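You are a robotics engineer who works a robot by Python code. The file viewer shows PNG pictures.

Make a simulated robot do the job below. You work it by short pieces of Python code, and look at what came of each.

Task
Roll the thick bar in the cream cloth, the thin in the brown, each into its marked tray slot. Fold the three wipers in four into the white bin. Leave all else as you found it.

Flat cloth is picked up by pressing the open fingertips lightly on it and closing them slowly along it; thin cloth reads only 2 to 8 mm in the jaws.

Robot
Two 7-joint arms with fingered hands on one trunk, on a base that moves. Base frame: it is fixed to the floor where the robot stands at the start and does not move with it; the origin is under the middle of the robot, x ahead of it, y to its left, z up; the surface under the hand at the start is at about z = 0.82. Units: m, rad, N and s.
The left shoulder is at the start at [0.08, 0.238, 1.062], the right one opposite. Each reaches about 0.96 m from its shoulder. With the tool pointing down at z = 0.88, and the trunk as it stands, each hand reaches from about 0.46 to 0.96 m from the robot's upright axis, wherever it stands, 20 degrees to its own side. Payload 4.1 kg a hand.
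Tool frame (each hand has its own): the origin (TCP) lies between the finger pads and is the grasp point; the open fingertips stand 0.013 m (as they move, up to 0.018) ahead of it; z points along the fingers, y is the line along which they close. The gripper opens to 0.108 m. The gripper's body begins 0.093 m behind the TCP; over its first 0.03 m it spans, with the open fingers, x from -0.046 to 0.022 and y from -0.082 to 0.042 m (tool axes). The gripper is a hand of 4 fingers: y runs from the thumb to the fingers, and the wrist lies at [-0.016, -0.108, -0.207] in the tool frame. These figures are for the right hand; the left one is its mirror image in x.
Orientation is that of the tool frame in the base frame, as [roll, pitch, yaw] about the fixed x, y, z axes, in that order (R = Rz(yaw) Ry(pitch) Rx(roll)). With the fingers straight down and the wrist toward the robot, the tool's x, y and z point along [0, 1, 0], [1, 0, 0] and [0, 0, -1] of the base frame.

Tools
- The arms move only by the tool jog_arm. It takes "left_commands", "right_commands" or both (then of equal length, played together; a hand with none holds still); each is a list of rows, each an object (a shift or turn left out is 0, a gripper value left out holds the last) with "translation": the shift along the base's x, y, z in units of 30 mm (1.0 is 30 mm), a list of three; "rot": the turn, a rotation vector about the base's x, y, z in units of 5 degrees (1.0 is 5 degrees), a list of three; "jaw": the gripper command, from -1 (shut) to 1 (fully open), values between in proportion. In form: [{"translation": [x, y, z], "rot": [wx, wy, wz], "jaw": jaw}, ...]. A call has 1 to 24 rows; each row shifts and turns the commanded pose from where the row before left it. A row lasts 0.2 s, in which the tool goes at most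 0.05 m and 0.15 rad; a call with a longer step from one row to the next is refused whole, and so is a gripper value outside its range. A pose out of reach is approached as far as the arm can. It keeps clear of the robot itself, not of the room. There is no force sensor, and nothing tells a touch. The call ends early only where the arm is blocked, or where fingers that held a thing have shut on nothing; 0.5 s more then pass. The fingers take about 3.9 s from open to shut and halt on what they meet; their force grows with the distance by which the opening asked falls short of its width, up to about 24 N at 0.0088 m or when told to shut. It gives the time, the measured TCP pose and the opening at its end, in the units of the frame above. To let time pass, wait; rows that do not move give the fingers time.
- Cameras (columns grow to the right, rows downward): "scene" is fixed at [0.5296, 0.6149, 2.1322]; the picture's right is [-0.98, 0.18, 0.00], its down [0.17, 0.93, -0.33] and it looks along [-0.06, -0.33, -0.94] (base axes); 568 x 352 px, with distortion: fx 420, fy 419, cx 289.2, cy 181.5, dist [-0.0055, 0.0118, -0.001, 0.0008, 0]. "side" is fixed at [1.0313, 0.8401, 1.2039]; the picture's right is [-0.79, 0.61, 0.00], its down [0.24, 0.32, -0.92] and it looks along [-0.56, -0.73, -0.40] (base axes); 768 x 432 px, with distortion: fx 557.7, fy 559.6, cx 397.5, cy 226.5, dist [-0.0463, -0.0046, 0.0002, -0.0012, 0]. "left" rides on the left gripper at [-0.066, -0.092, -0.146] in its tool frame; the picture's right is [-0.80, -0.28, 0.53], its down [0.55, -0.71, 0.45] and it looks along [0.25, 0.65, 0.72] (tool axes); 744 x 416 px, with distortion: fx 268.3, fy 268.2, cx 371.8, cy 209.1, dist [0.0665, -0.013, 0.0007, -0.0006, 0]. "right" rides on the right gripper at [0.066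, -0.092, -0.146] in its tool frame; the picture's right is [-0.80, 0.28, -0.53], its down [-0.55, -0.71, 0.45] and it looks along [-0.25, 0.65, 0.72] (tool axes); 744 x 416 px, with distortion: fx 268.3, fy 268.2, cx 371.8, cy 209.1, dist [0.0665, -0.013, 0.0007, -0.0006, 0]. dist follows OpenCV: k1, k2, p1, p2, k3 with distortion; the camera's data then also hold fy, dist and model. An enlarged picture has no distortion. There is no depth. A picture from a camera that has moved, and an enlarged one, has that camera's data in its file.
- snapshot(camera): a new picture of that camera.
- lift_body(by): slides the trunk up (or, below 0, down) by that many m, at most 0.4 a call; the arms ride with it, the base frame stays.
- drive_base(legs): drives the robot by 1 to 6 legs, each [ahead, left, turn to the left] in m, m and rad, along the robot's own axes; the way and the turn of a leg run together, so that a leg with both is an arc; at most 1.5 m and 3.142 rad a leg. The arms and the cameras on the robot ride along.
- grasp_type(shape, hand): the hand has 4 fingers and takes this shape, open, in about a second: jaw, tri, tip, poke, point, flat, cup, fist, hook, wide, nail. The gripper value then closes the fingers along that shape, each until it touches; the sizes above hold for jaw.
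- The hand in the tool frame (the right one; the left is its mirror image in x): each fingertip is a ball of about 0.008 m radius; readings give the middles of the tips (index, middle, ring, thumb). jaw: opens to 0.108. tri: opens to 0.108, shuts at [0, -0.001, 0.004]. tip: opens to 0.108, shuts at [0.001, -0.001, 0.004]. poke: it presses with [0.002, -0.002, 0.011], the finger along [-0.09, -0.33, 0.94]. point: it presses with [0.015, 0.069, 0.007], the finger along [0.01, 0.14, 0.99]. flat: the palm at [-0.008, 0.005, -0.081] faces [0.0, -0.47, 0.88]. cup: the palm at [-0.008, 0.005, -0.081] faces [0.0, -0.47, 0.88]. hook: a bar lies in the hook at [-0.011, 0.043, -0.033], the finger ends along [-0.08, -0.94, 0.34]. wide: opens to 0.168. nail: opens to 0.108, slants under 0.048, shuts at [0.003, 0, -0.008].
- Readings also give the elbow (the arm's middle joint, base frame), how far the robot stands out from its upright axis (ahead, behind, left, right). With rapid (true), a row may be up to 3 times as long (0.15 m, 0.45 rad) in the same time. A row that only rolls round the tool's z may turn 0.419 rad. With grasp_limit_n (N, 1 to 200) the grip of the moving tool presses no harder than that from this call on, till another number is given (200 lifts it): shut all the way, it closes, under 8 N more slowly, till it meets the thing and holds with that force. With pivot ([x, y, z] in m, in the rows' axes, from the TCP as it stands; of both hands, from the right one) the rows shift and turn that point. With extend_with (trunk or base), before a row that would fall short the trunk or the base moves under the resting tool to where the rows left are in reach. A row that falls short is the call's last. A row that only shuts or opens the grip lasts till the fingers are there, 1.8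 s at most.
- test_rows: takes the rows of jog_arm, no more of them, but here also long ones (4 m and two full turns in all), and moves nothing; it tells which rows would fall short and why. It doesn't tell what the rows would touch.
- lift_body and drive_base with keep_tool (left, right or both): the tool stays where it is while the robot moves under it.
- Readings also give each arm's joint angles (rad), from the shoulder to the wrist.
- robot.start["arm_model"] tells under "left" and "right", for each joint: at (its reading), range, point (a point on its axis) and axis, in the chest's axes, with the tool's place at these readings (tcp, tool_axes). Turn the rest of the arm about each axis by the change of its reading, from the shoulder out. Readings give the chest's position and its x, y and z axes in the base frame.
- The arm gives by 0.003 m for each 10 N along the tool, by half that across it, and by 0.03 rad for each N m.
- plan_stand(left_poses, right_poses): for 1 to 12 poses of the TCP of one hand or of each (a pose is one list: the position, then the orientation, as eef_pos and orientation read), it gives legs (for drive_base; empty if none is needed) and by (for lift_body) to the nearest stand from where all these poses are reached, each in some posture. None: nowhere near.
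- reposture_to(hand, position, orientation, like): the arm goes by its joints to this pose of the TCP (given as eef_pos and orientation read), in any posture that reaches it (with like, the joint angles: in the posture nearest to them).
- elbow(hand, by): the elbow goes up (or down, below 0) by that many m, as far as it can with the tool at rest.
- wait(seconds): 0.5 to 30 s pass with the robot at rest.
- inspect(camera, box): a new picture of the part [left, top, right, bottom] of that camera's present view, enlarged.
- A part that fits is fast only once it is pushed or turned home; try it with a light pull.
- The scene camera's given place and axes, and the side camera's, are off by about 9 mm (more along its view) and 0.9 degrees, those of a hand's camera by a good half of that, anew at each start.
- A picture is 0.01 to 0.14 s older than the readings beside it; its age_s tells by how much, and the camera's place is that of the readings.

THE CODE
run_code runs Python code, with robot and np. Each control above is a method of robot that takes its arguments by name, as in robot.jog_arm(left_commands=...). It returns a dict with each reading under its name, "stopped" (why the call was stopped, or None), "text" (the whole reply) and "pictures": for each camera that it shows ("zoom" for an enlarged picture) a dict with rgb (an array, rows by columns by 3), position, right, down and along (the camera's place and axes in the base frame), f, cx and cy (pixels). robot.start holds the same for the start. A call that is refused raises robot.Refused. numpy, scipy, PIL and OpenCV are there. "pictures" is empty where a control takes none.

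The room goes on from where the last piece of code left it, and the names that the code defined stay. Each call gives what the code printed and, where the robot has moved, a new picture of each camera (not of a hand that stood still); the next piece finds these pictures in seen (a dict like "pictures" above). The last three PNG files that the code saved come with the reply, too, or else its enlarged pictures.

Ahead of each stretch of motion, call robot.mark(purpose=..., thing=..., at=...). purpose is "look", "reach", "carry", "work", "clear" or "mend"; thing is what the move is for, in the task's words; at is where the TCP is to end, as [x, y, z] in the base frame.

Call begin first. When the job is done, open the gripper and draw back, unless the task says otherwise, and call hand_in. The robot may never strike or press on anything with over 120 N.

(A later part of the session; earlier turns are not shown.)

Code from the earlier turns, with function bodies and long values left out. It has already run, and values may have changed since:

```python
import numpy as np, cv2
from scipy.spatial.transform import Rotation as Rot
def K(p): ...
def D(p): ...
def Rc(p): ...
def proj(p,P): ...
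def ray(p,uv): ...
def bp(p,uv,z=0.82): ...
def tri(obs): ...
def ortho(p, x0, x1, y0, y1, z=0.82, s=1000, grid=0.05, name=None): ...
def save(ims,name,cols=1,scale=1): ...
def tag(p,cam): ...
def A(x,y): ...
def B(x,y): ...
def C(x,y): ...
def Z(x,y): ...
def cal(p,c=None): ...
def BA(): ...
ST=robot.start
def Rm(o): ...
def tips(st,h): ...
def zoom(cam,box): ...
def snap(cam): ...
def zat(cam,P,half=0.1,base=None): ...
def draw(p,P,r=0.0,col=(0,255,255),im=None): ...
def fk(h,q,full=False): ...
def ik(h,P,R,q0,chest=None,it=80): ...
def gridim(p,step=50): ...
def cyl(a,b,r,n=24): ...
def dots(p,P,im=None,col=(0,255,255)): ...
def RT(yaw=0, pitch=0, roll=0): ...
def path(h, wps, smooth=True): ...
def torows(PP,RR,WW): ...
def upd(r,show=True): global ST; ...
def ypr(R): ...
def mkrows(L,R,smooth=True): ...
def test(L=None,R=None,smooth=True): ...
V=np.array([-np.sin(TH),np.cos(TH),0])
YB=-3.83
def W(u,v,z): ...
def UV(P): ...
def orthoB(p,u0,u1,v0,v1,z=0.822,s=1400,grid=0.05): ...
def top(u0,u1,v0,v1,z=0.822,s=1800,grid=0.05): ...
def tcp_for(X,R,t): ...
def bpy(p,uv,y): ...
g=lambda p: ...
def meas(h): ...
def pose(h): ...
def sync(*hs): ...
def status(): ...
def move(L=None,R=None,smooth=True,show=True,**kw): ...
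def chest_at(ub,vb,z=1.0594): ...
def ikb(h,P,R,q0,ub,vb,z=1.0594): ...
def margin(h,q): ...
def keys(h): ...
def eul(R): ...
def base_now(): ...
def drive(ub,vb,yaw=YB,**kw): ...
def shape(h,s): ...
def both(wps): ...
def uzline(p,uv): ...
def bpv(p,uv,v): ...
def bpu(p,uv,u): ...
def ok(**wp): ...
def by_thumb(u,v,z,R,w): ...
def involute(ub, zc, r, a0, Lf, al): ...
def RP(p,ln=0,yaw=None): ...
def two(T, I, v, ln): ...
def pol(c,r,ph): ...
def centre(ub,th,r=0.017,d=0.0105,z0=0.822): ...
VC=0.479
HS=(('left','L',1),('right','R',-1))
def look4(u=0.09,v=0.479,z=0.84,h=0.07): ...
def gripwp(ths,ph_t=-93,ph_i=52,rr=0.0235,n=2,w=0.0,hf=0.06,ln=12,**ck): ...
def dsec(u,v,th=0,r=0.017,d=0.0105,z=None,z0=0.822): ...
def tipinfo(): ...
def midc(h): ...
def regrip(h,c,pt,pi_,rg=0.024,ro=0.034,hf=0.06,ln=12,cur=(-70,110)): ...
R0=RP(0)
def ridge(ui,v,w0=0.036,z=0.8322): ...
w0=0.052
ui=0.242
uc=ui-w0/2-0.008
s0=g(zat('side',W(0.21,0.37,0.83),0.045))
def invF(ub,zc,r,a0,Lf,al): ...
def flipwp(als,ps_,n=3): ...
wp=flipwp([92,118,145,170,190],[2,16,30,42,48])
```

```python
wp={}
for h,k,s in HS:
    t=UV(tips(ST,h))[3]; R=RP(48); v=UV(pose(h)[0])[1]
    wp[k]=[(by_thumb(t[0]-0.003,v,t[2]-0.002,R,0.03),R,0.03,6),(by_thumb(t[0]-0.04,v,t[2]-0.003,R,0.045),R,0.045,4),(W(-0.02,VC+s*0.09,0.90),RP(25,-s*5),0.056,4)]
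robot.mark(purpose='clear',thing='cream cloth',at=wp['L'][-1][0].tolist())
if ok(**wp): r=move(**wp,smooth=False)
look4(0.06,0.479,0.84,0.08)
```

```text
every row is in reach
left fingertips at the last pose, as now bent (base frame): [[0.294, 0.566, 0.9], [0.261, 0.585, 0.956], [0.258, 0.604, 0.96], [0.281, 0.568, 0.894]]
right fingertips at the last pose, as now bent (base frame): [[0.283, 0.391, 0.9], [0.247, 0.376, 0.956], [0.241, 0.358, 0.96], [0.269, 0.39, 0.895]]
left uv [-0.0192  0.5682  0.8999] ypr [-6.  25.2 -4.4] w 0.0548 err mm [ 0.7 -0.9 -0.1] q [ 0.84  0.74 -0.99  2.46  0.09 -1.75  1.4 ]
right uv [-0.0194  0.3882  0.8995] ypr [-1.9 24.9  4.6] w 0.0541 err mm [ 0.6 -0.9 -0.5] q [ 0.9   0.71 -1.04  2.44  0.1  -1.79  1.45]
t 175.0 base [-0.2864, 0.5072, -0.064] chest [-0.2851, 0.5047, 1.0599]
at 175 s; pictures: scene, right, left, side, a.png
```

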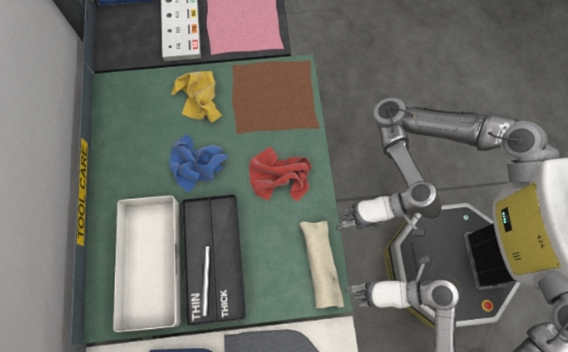

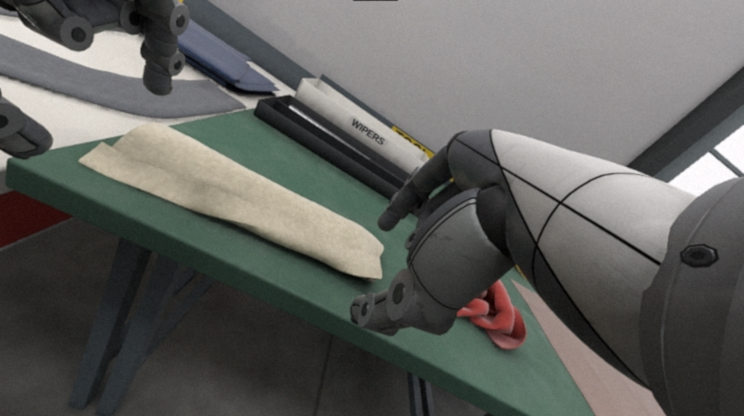

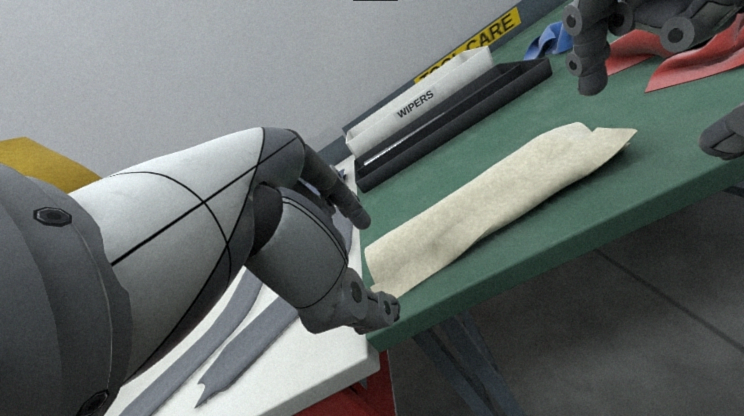

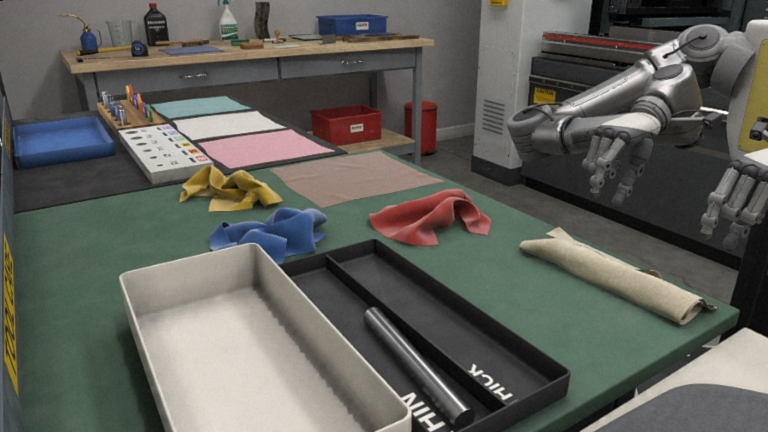

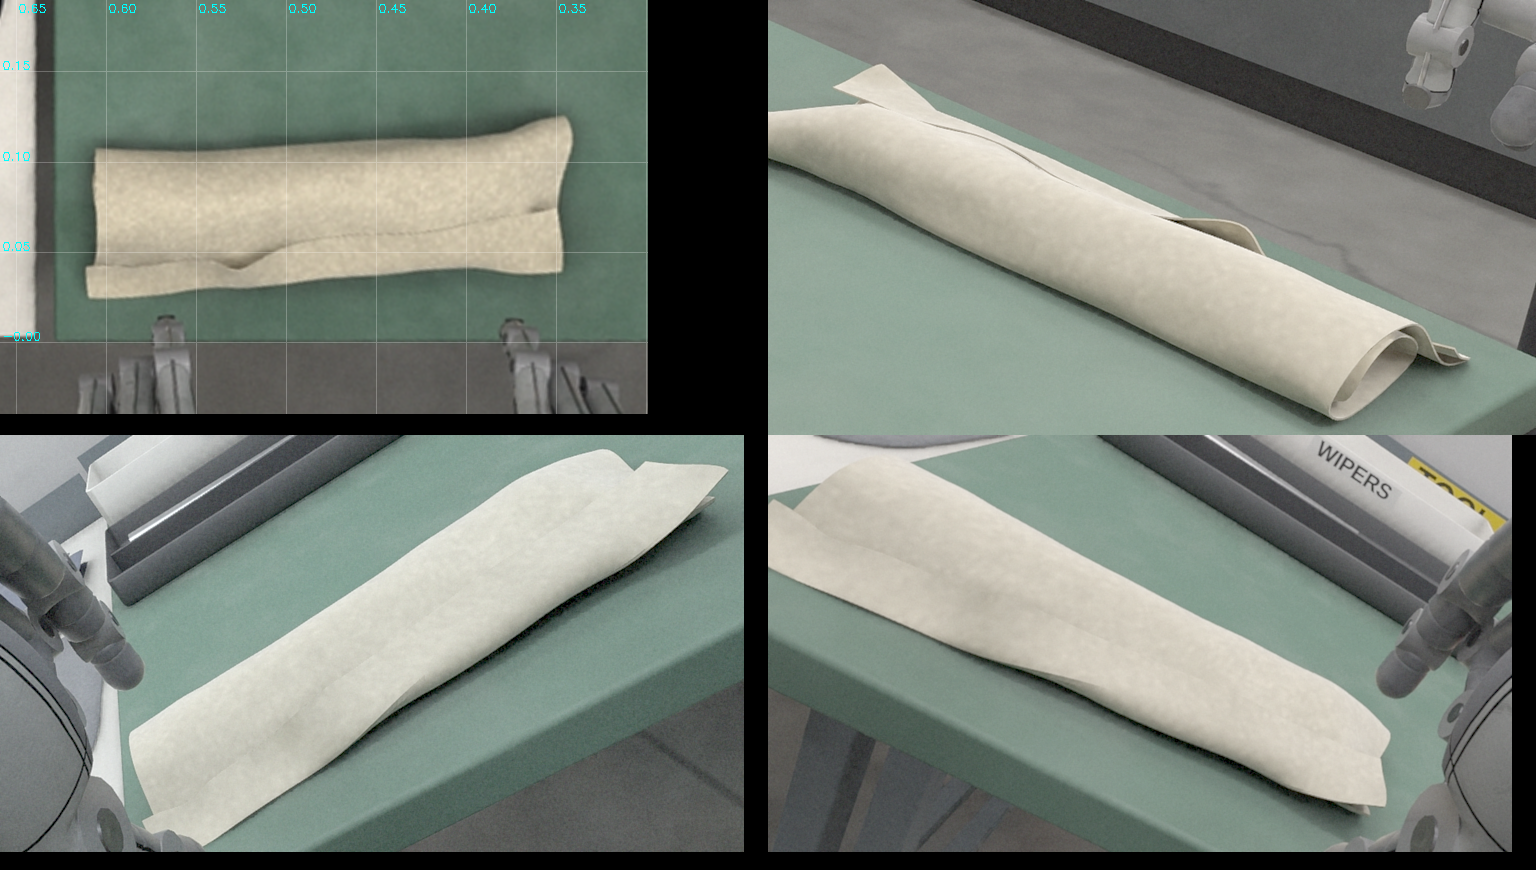

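```python
save([g(zat('side',W(0.05,0.61,0.83),0.02)),g(zat('left',W(0.05,0.355,0.84),0.025)),g(zat('right',W(0.05,0.355,0.835),0.025)),g(zat('right',W(0.04,0.60,0.83),0.03))],'a.png',2,1.2)
```

```text
at 175 s; pictures: a.png
```

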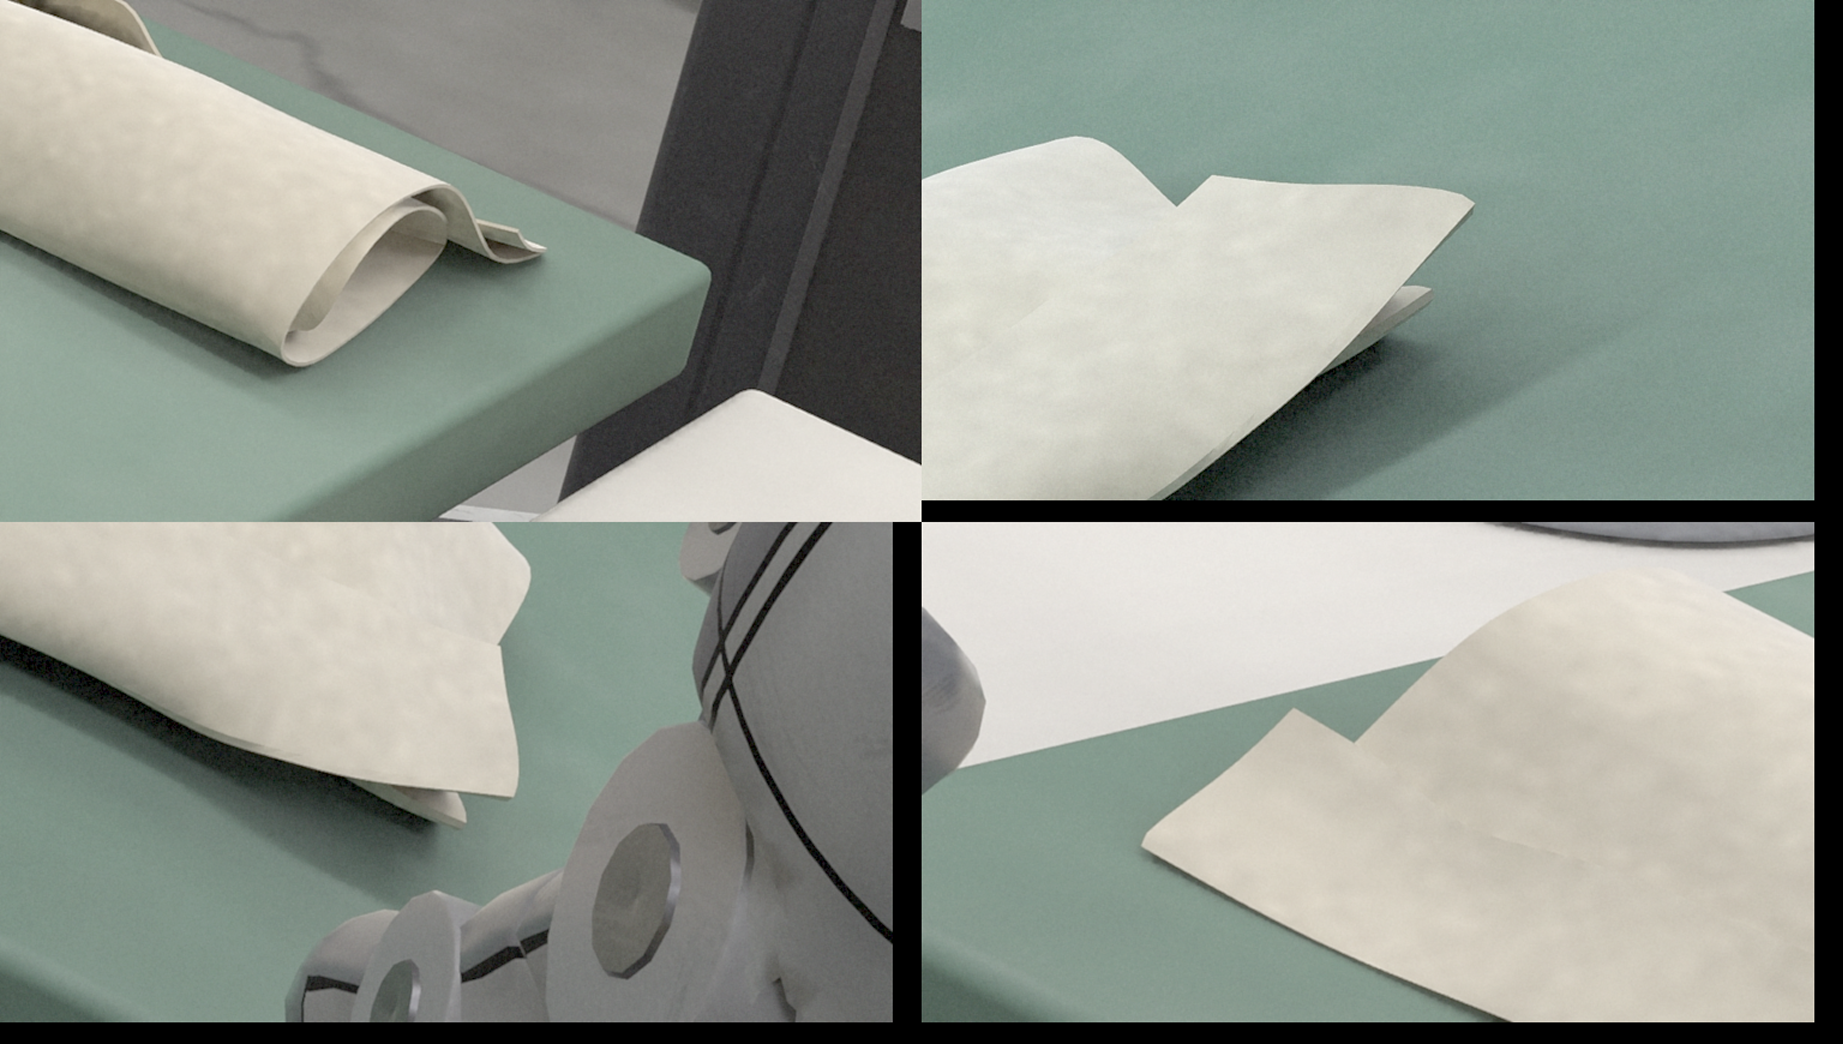

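```python
robot.mark(purpose='reach',thing='thick bar in the cream cloth',at=W(0.08,0.539,0.835).tolist())
drive(-0.475,0.46); status()
UB={'left':0.080,'right':0.088}; YR=YB+3.6
def twoY(T,I,v,ln,yaw):
    P,R,w=two(T,I,v,ln); Rz=Rot.from_euler('z',yaw-YB,degrees=True).as_matrix(); return P,Rz@R,w
wp={}
for h,k,s in HS:
    c=np.array([UB[h],0.8328]); v=VC+s*0.062; wp[k]=[]
    for T,I,n in((pol(c,0.042,-25),pol(c,0.052,44),5),(pol(c,0.031,-38),c+[0.036,0.022],3),(pol(c,0.031,-65),c+[0.036,0.010],3),(pol(c,0.030,-87),c+[0.033,-0.002],3)):
        P,R,w=twoY(T,I,v,-s*11,YR); wp[k].append((P,R,w,n))
    print([round(x[2],3) for x in wp[k]])
if ok(**wp): r=move(**wp); tipinfo()
look4(0.08,0.479,0.84,0.08)
```

```text
base uv [-0.475   0.4566  0.    ] -3.8961130068895984
left uv [0.0963 0.5585 0.8994] ypr [-6.1 25.2 -4.4] w 0.0548 err mm [0. 0. 0.] q [ 0.84  0.74 -0.99  2.46  0.09 -1.75  1.4 ]
right uv [0.0959 0.3786 0.8989] ypr [-1.9 24.9  4.6] w 0.0541 err mm [0. 0. 0.] q [ 0.9   0.71 -1.04  2.44  0.1  -1.79  1.45]
t 176.7 base [-0.1734, 0.4873, -0.068] chest [-0.1706, 0.488, 1.0598]
[np.float64(0.038), np.float64(0.039), np.float64(0.048), np.float64(0.047)]
[np.float64(0.038), np.float64(0.039), np.float64(0.048), np.float64(0.047)]
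every row is in reach
left fingertips at the last pose, as now bent (base frame): [[0.423, 0.534, 0.83], [0.386, 0.553, 0.885], [0.382, 0.573, 0.89], [0.351, 0.537, 0.835]]
right fingertips at the last pose, as now bent (base frame): [[0.422, 0.41, 0.83], [0.385, 0.391, 0.885], [0.382, 0.372, 0.89], [0.35, 0.407, 0.835]]
left uv [0.0804 0.5416 0.8364] ypr [  0.4  -3.4 -10.8] w 0.0482 err mm [-1.3  0.1  0.9] q [ 0.84  0.69 -0.83  2.33  0.64 -1.79  1.5 ]
right uv [0.0888 0.4164 0.836 ] ypr [-0.8 -3.2 11. ] w 0.0484 err mm [-0.9 -0.   0.5] q [ 0.88  0.62 -0.86  2.26  0.65 -1.74  1.41]
t 179.7 base [-0.1735, 0.4873, -0.068] chest [-0.1713, 0.488, 1.0595]
left idx [0.1118 0.5421 0.8306] th [0.0484 0.542  0.8348] dist 63.5 mid [0.0801 0.542  0.8327]
right idx [0.1203 0.419  0.8295] th [0.0575 0.4115 0.8346] dist 63.5 mid [0.0889 0.4152 0.832 ]
at 180 s; pictures: scene, right, left, side, a.png
```

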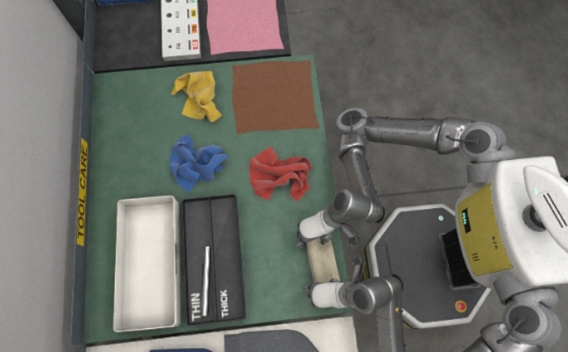

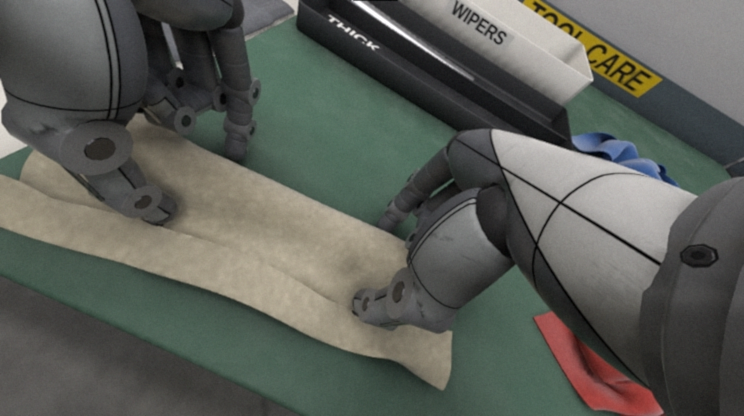

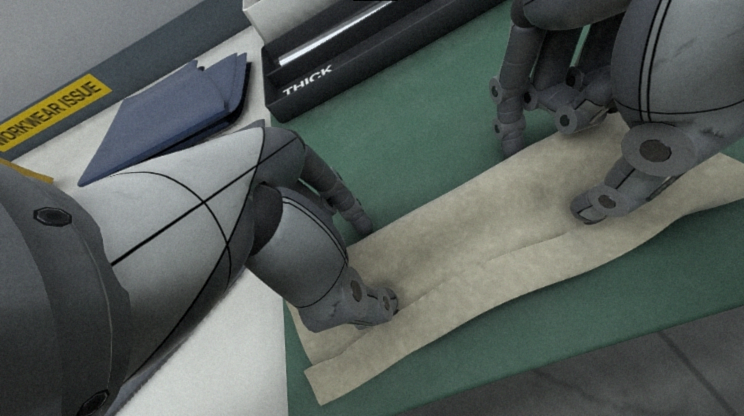

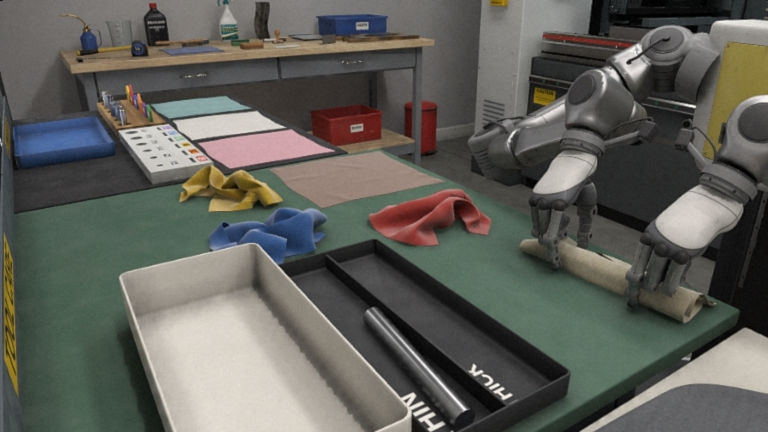

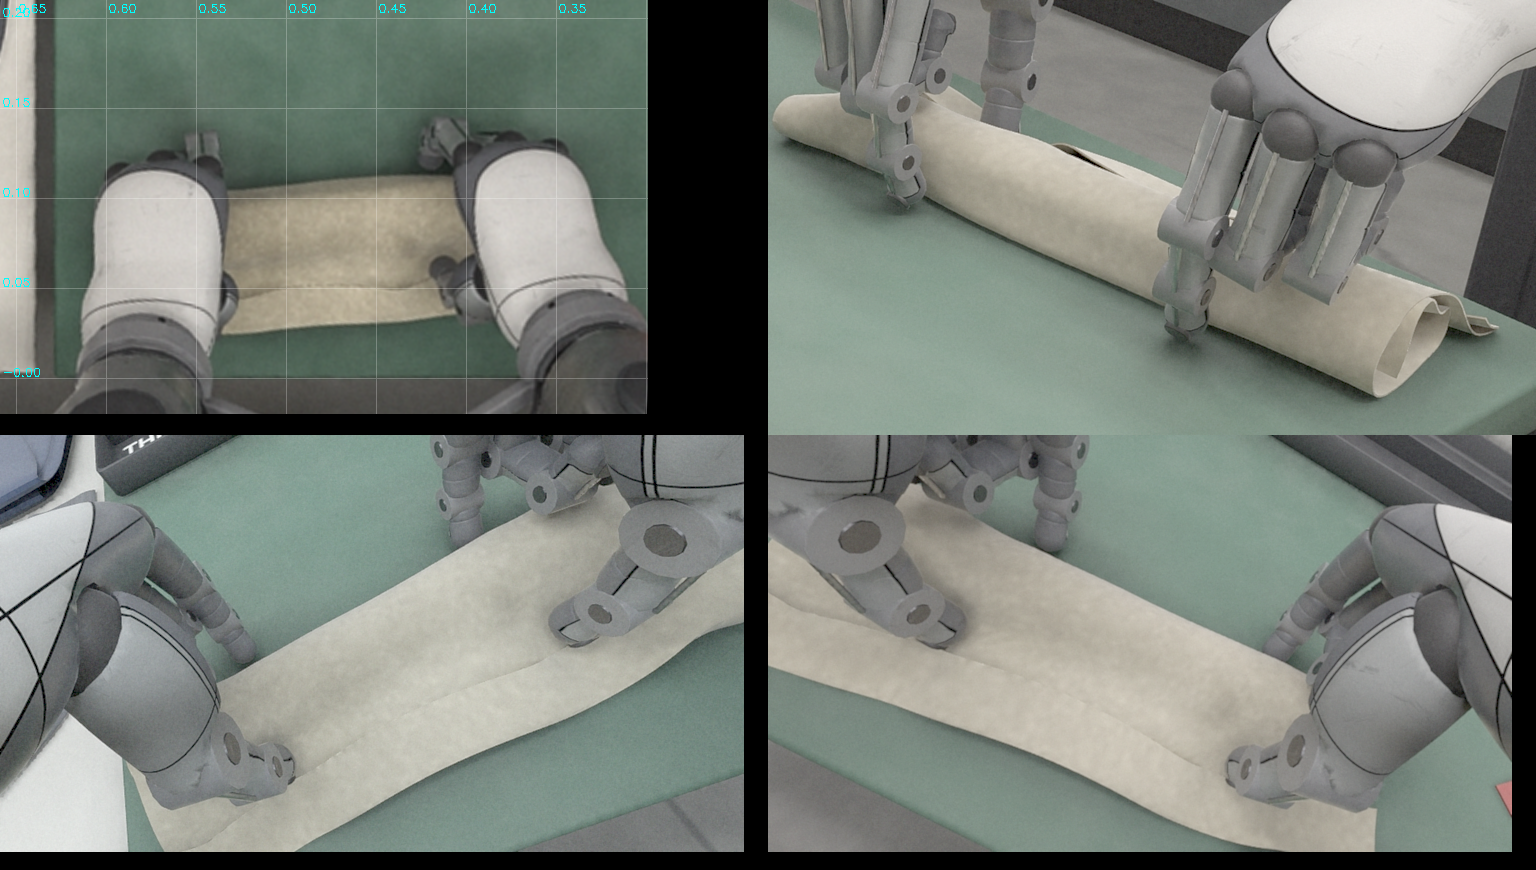

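```python
wp={k:[(pose(h)[0]+[0,0,-0.0005],RP(-2,-s*11,YR),0.037,3)] for h,k,s in HS}
r=move(**wp,show=False)
r=move(L=[(None,None,0.0,1)],R=[(None,None,0.0,1)]); tipinfo()
robot.mark(purpose='carry',thing='thick bar in the cream cloth',at=W(0.355,0.492,0.845).tolist())
r=move(**{k:[(pose(h)[0]+[0,0,0.016],None,0.0,4)] for h,k,s in HS}); tipinfo()
look4(0.08,0.479,0.85,0.08)
```

```text
left uv [0.0808 0.5422 0.8352] ypr [  0.4  -2.3 -11.1] w 0.0319 err mm [-0.9  0.7  0.2] q [ 0.83  0.7  -0.84  2.34  0.61 -1.78  1.5 ]
right uv [0.0888 0.4169 0.8352] ypr [-0.8 -2.2 10.8] w 0.0328 err mm [-0.9  0.5  0.2] q [ 0.88  0.62 -0.87  2.27  0.63 -1.73  1.41]
t 182.0 base [-0.1735, 0.4874, -0.068] chest [-0.1714, 0.4883, 1.0595]
left idx [0.1042 0.5406 0.8309] th [0.0558 0.5421 0.8323] dist 48.4 mid [0.08   0.5414 0.8316]
right idx [0.1143 0.4189 0.8308] th [0.0641 0.4135 0.833 ] dist 50.5 mid [0.0892 0.4162 0.8319]
left uv [0.0808 0.5411 0.8577] ypr [  0.1  -1.8 -11.3] w 0.0178 err mm [-0.9 -0.4  6.7] q [ 0.87  0.7  -0.81  2.35  0.66 -1.81  1.5 ]
right uv [0.0884 0.4171 0.8573] ypr [-0.6 -1.9 11.1] w 0.0216 err mm [-1.2  0.8  6.3] q [ 0.91  0.62 -0.84  2.28  0.67 -1.76  1.41]
t 183.8 base [-0.1735, 0.4874, -0.068] chest [-0.1736, 0.4883, 1.0599]
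left idx [0.0892 0.5396 0.857 ] th [0.0722 0.5399 0.8579] dist 17.0 mid [0.0807 0.5397 0.8574]
right idx [0.0991 0.4201 0.8557] th [0.0816 0.4185 0.8594] dist 18.0 mid [0.0904 0.4193 0.8576]
at 188 s; pictures: scene, right, left, side, a.png
```

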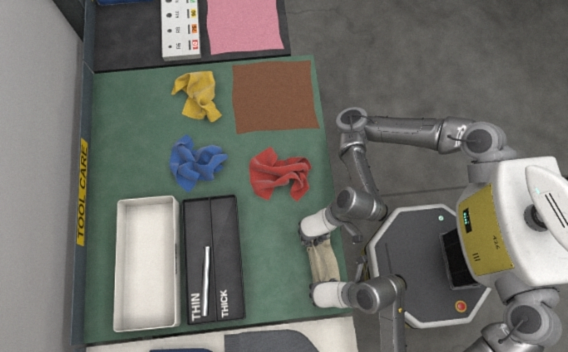

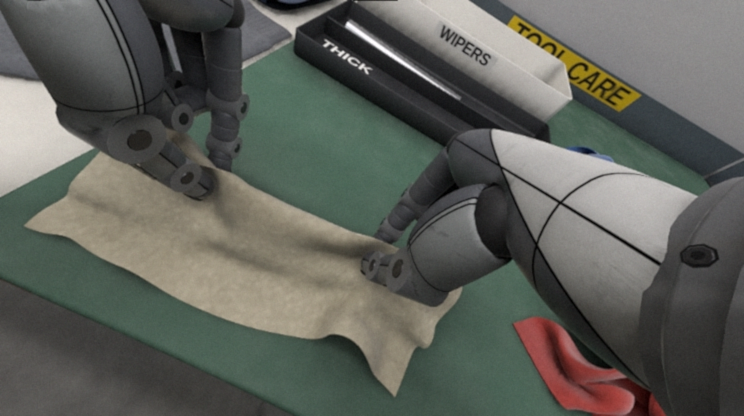

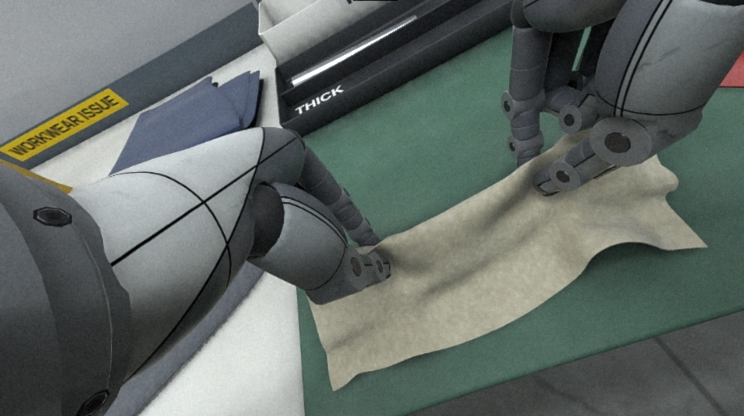

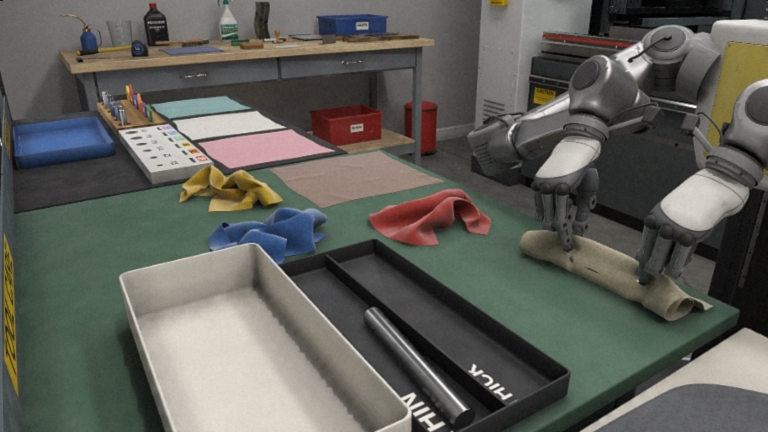

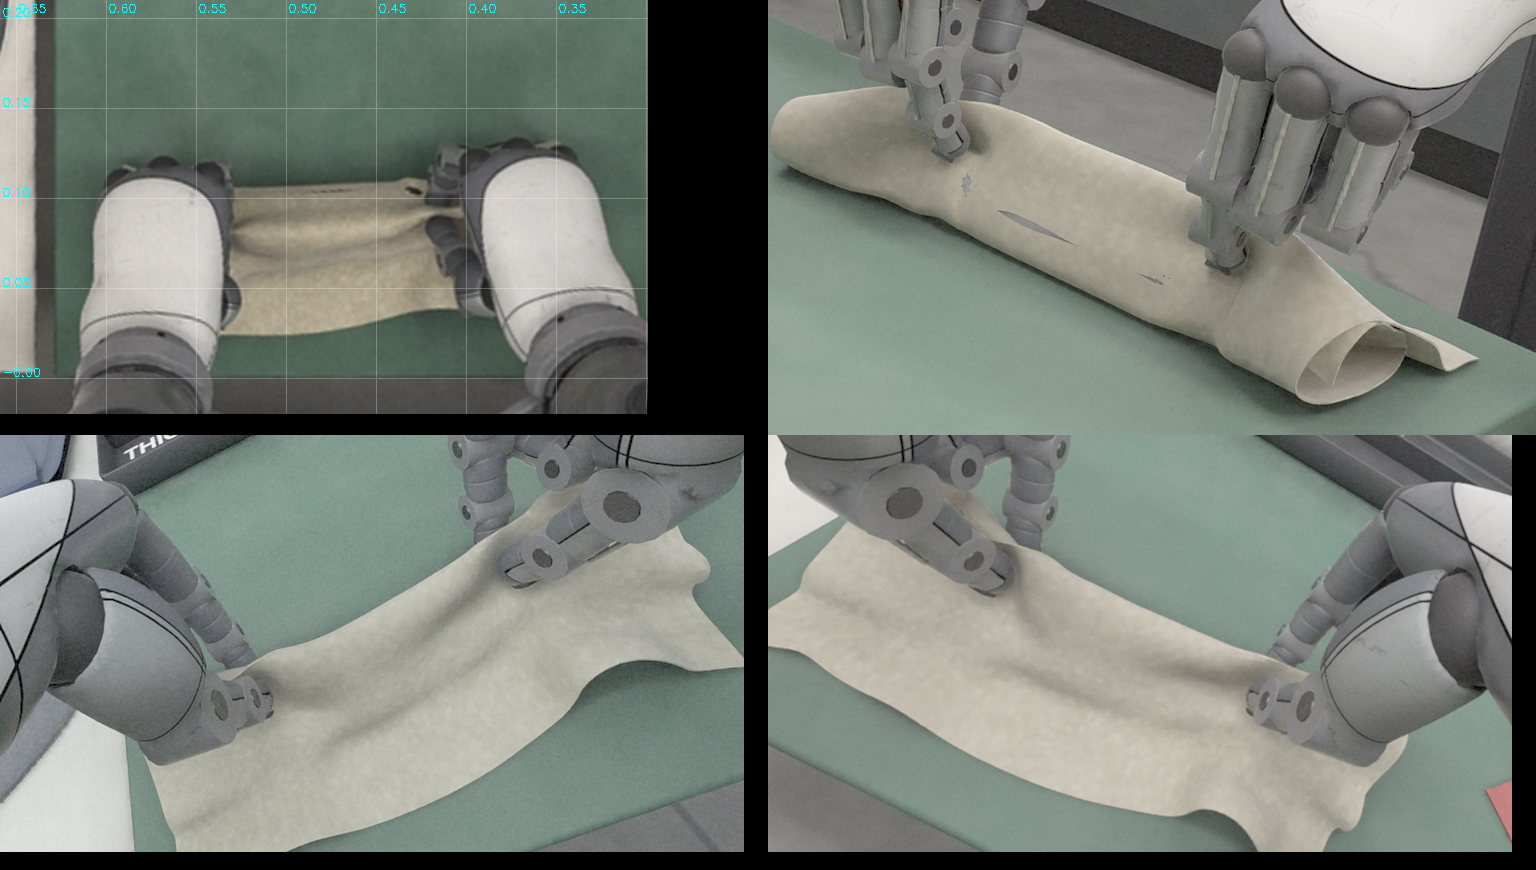

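```python
r=move(**{k:[(pose(h)[0]+[0,0,0.028],None,0.0,6)] for h,k,s in HS}); tipinfo()
look4(0.08,0.479,0.85,0.08)
```

```text
left uv [0.0816 0.5413 0.8779] ypr [  0.2  -2.3 -11.1] w 0.004 err mm [-0.1 -0.3 -1.1] q [ 0.95  0.74 -0.83  2.37  0.75 -1.8   1.57]
right uv [0.0895 0.4165 0.8775] ypr [-0.7 -2.2 11. ] w 0.0048 err mm [-0.2  0.1 -1.5] q [ 0.97  0.64 -0.83  2.3   0.74 -1.78  1.45]
t 189.3 base [-0.1735, 0.4873, -0.068] chest [-0.1699, 0.488, 1.0594]
left idx [0.0899 0.5391 0.8742] th [0.0744 0.5391 0.8755] dist 15.6 mid [0.0822 0.5391 0.8748]
right idx [0.0969 0.4184 0.8742] th [0.0828 0.4174 0.8768] dist 14.4 mid [0.0898 0.4179 0.8755]
at 191 s; pictures: scene, right, left, side, a.png
```

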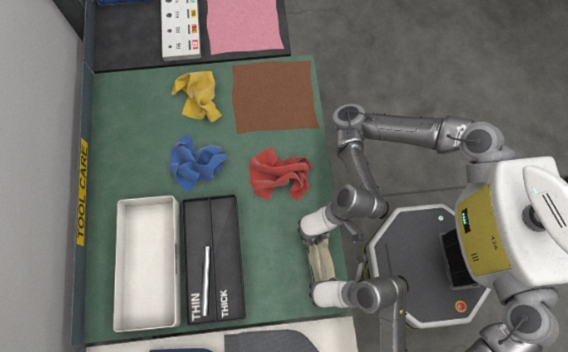

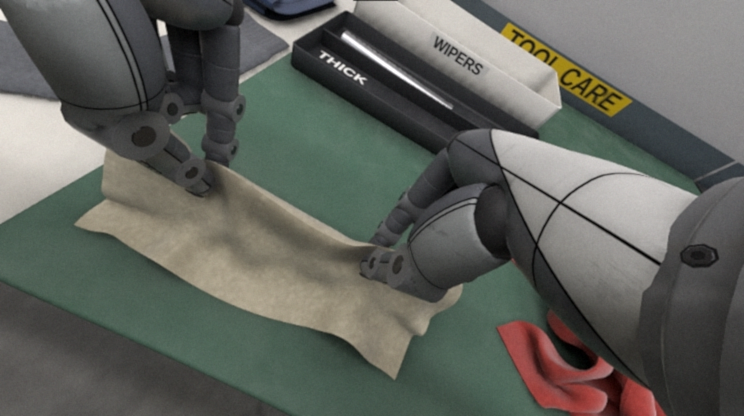

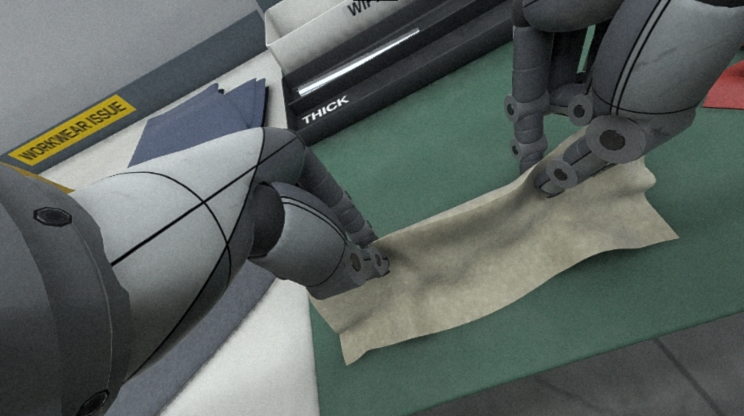

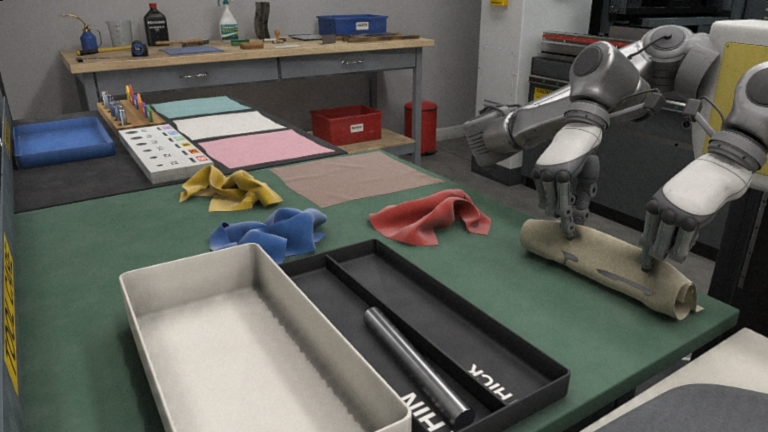

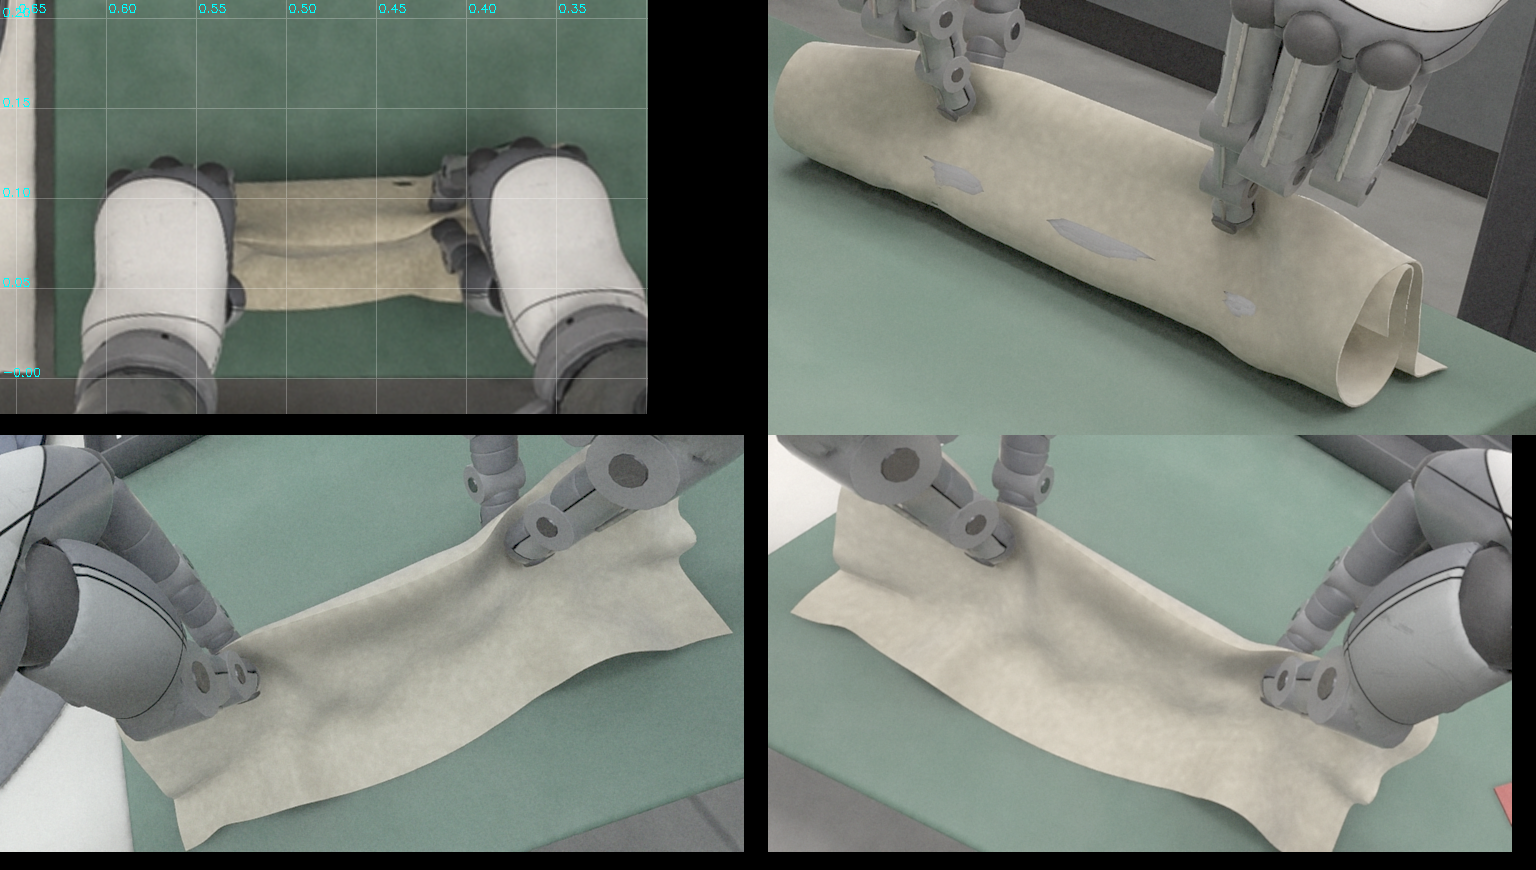

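```python
robot.mark(purpose='mend',thing='thick bar in the cream cloth',at=W(0.066,0.541,0.862).tolist())
wp={}
for h,k,s in HS:
    v=VC+s*0.062
    wp[k]=[(W(0.083,v,0.880),RP(0,-s*11),0.0,2),(W(0.080,v,0.869),RP(8,-s*11),0.0,3),(W(0.066,v,0.864),RP(22,-s*11),0.0,3)]
r=move(**wp,show=False)
wp={}
for h,k,s in HS:
    v=VC+s*0.062
    wp[k]=[(W(0.058,v,0.866),RP(22,-s*11),0.03,5),(W(0.05,v+s*0.02,0.89),RP(25,-s*6),0.04,3)]
r=move(**wp,smooth=False)
look4(0.06,0.479,0.84,0.08)
```

```text
left uv [0.0494 0.5606 0.8902] ypr [-6.4 25.2 -5.7] w 0.0374 err mm [-0.7 -0.3  0.2] q [ 0.5   0.3  -0.69  2.52 -0.21 -1.87  0.83]
right uv [0.0496 0.3963 0.8903] ypr [-1.3 25.2  5.3] w 0.0387 err mm [-0.4 -0.7  0.3] q [ 0.84  0.6  -1.09  2.52 -0.02 -1.92  1.42]
t 196.2 base [-0.1735, 0.4874, -0.068] chest [-0.1719, 0.4879, 1.0598]
at 196 s; pictures: scene, right, left, side, a.png
```

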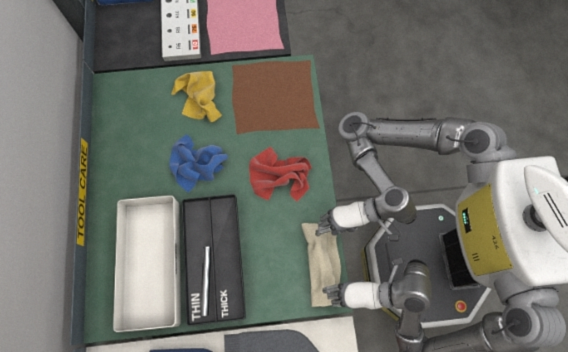

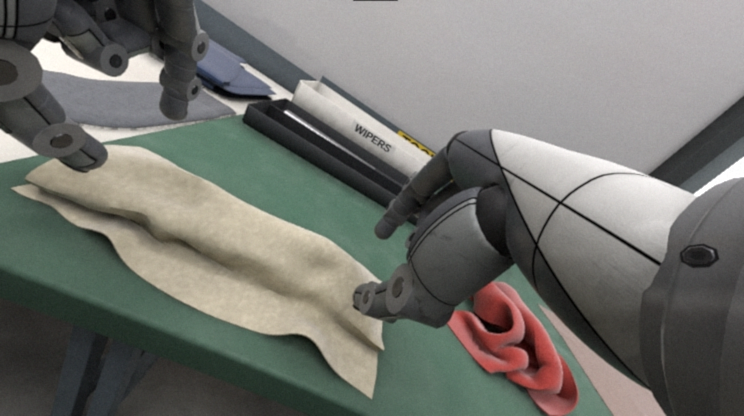

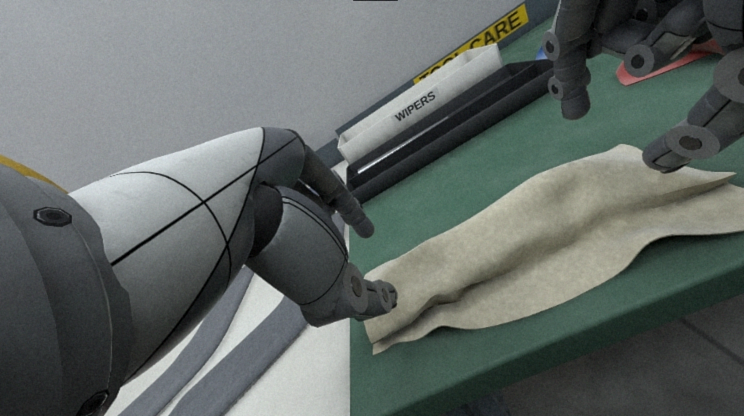

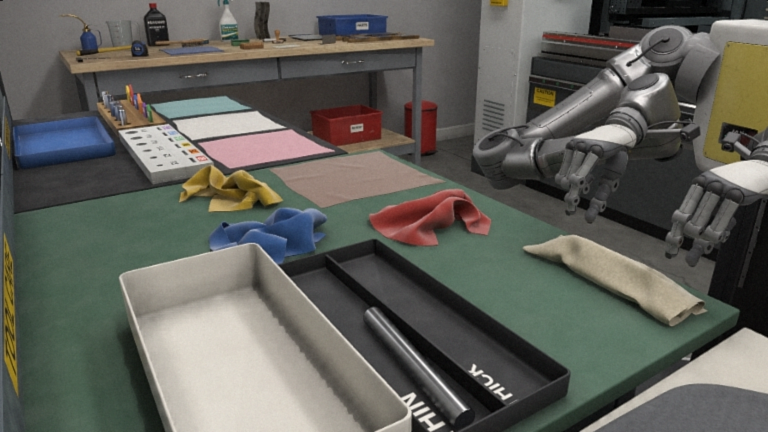

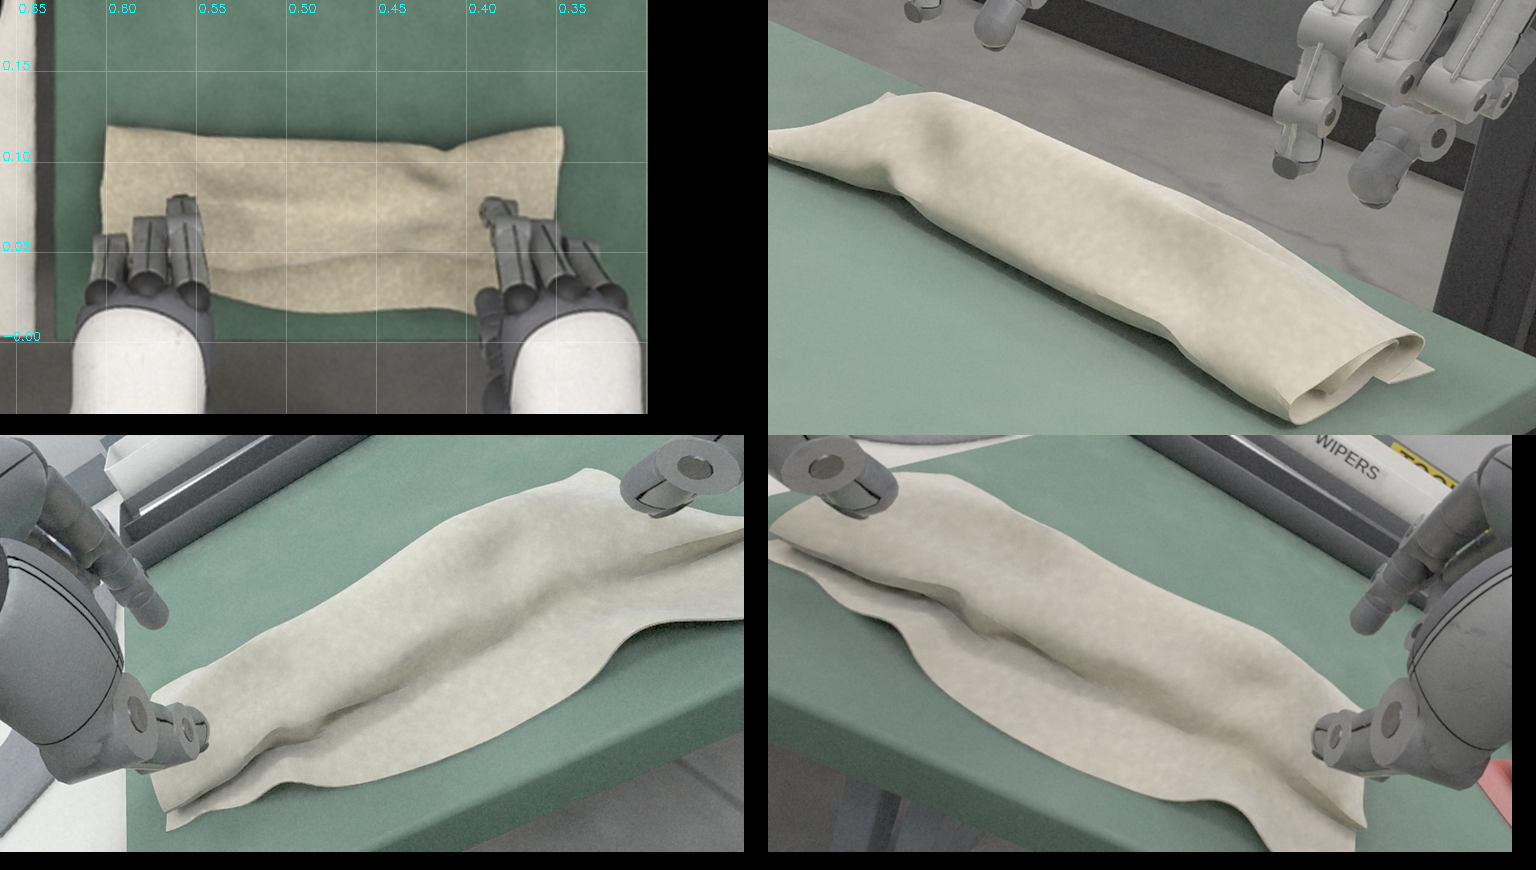

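```python
status()
import inspect as _i
look4(0.07,0.479,0.835,0.17)
```

```text
left uv [0.0494 0.5606 0.8902] ypr [-6.4 25.2 -5.7] w 0.0374 err mm [-0.7 -0.3  0.2] q [ 0.5   0.3  -0.69  2.52 -0.21 -1.87  0.83]
right uv [0.0496 0.3963 0.8903] ypr [-1.3 25.2  5.3] w 0.0387 err mm [-0.4 -0.7  0.3] q [ 0.84  0.6  -1.09  2.52 -0.02 -1.92  1.42]
t 196.2 base [-0.1735, 0.4874, -0.068] chest [-0.1719, 0.4879, 1.0598]
at 196 s; pictures: a.png
```

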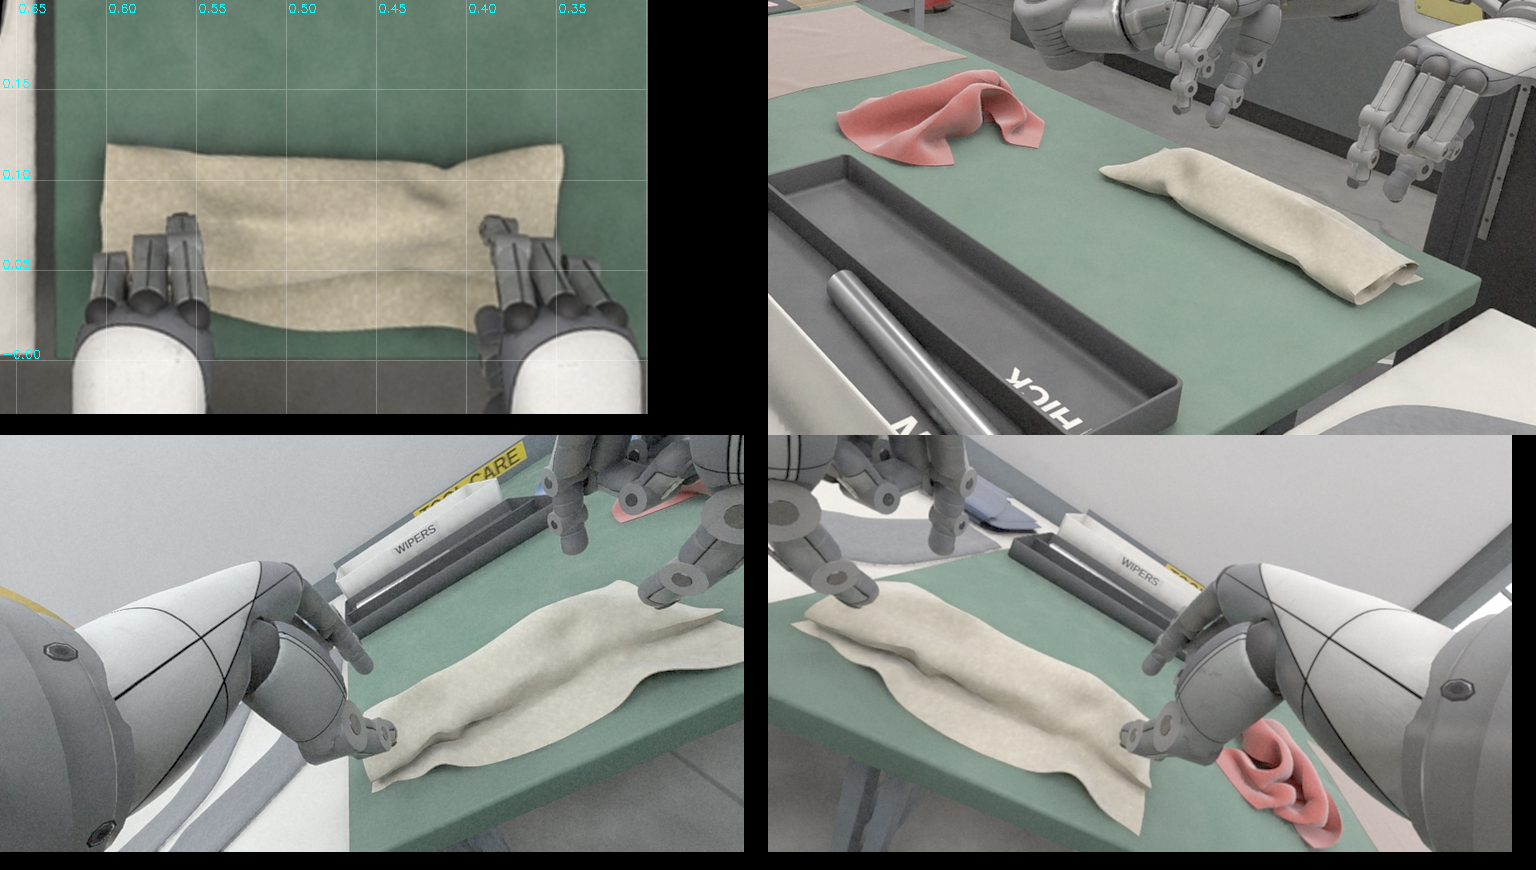

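```python
a=g(zat('side',W(0.07,0.595,0.83),0.04)); b=top(-0.05,0.75,-0.35,0.68,s=900)
save([a],'a.png',1,2); save([b],'b.png'); save([snap('side')],'c.png',1,1.6)
```

```text
at 196 s; pictures: a.png, b.png, c.png
```

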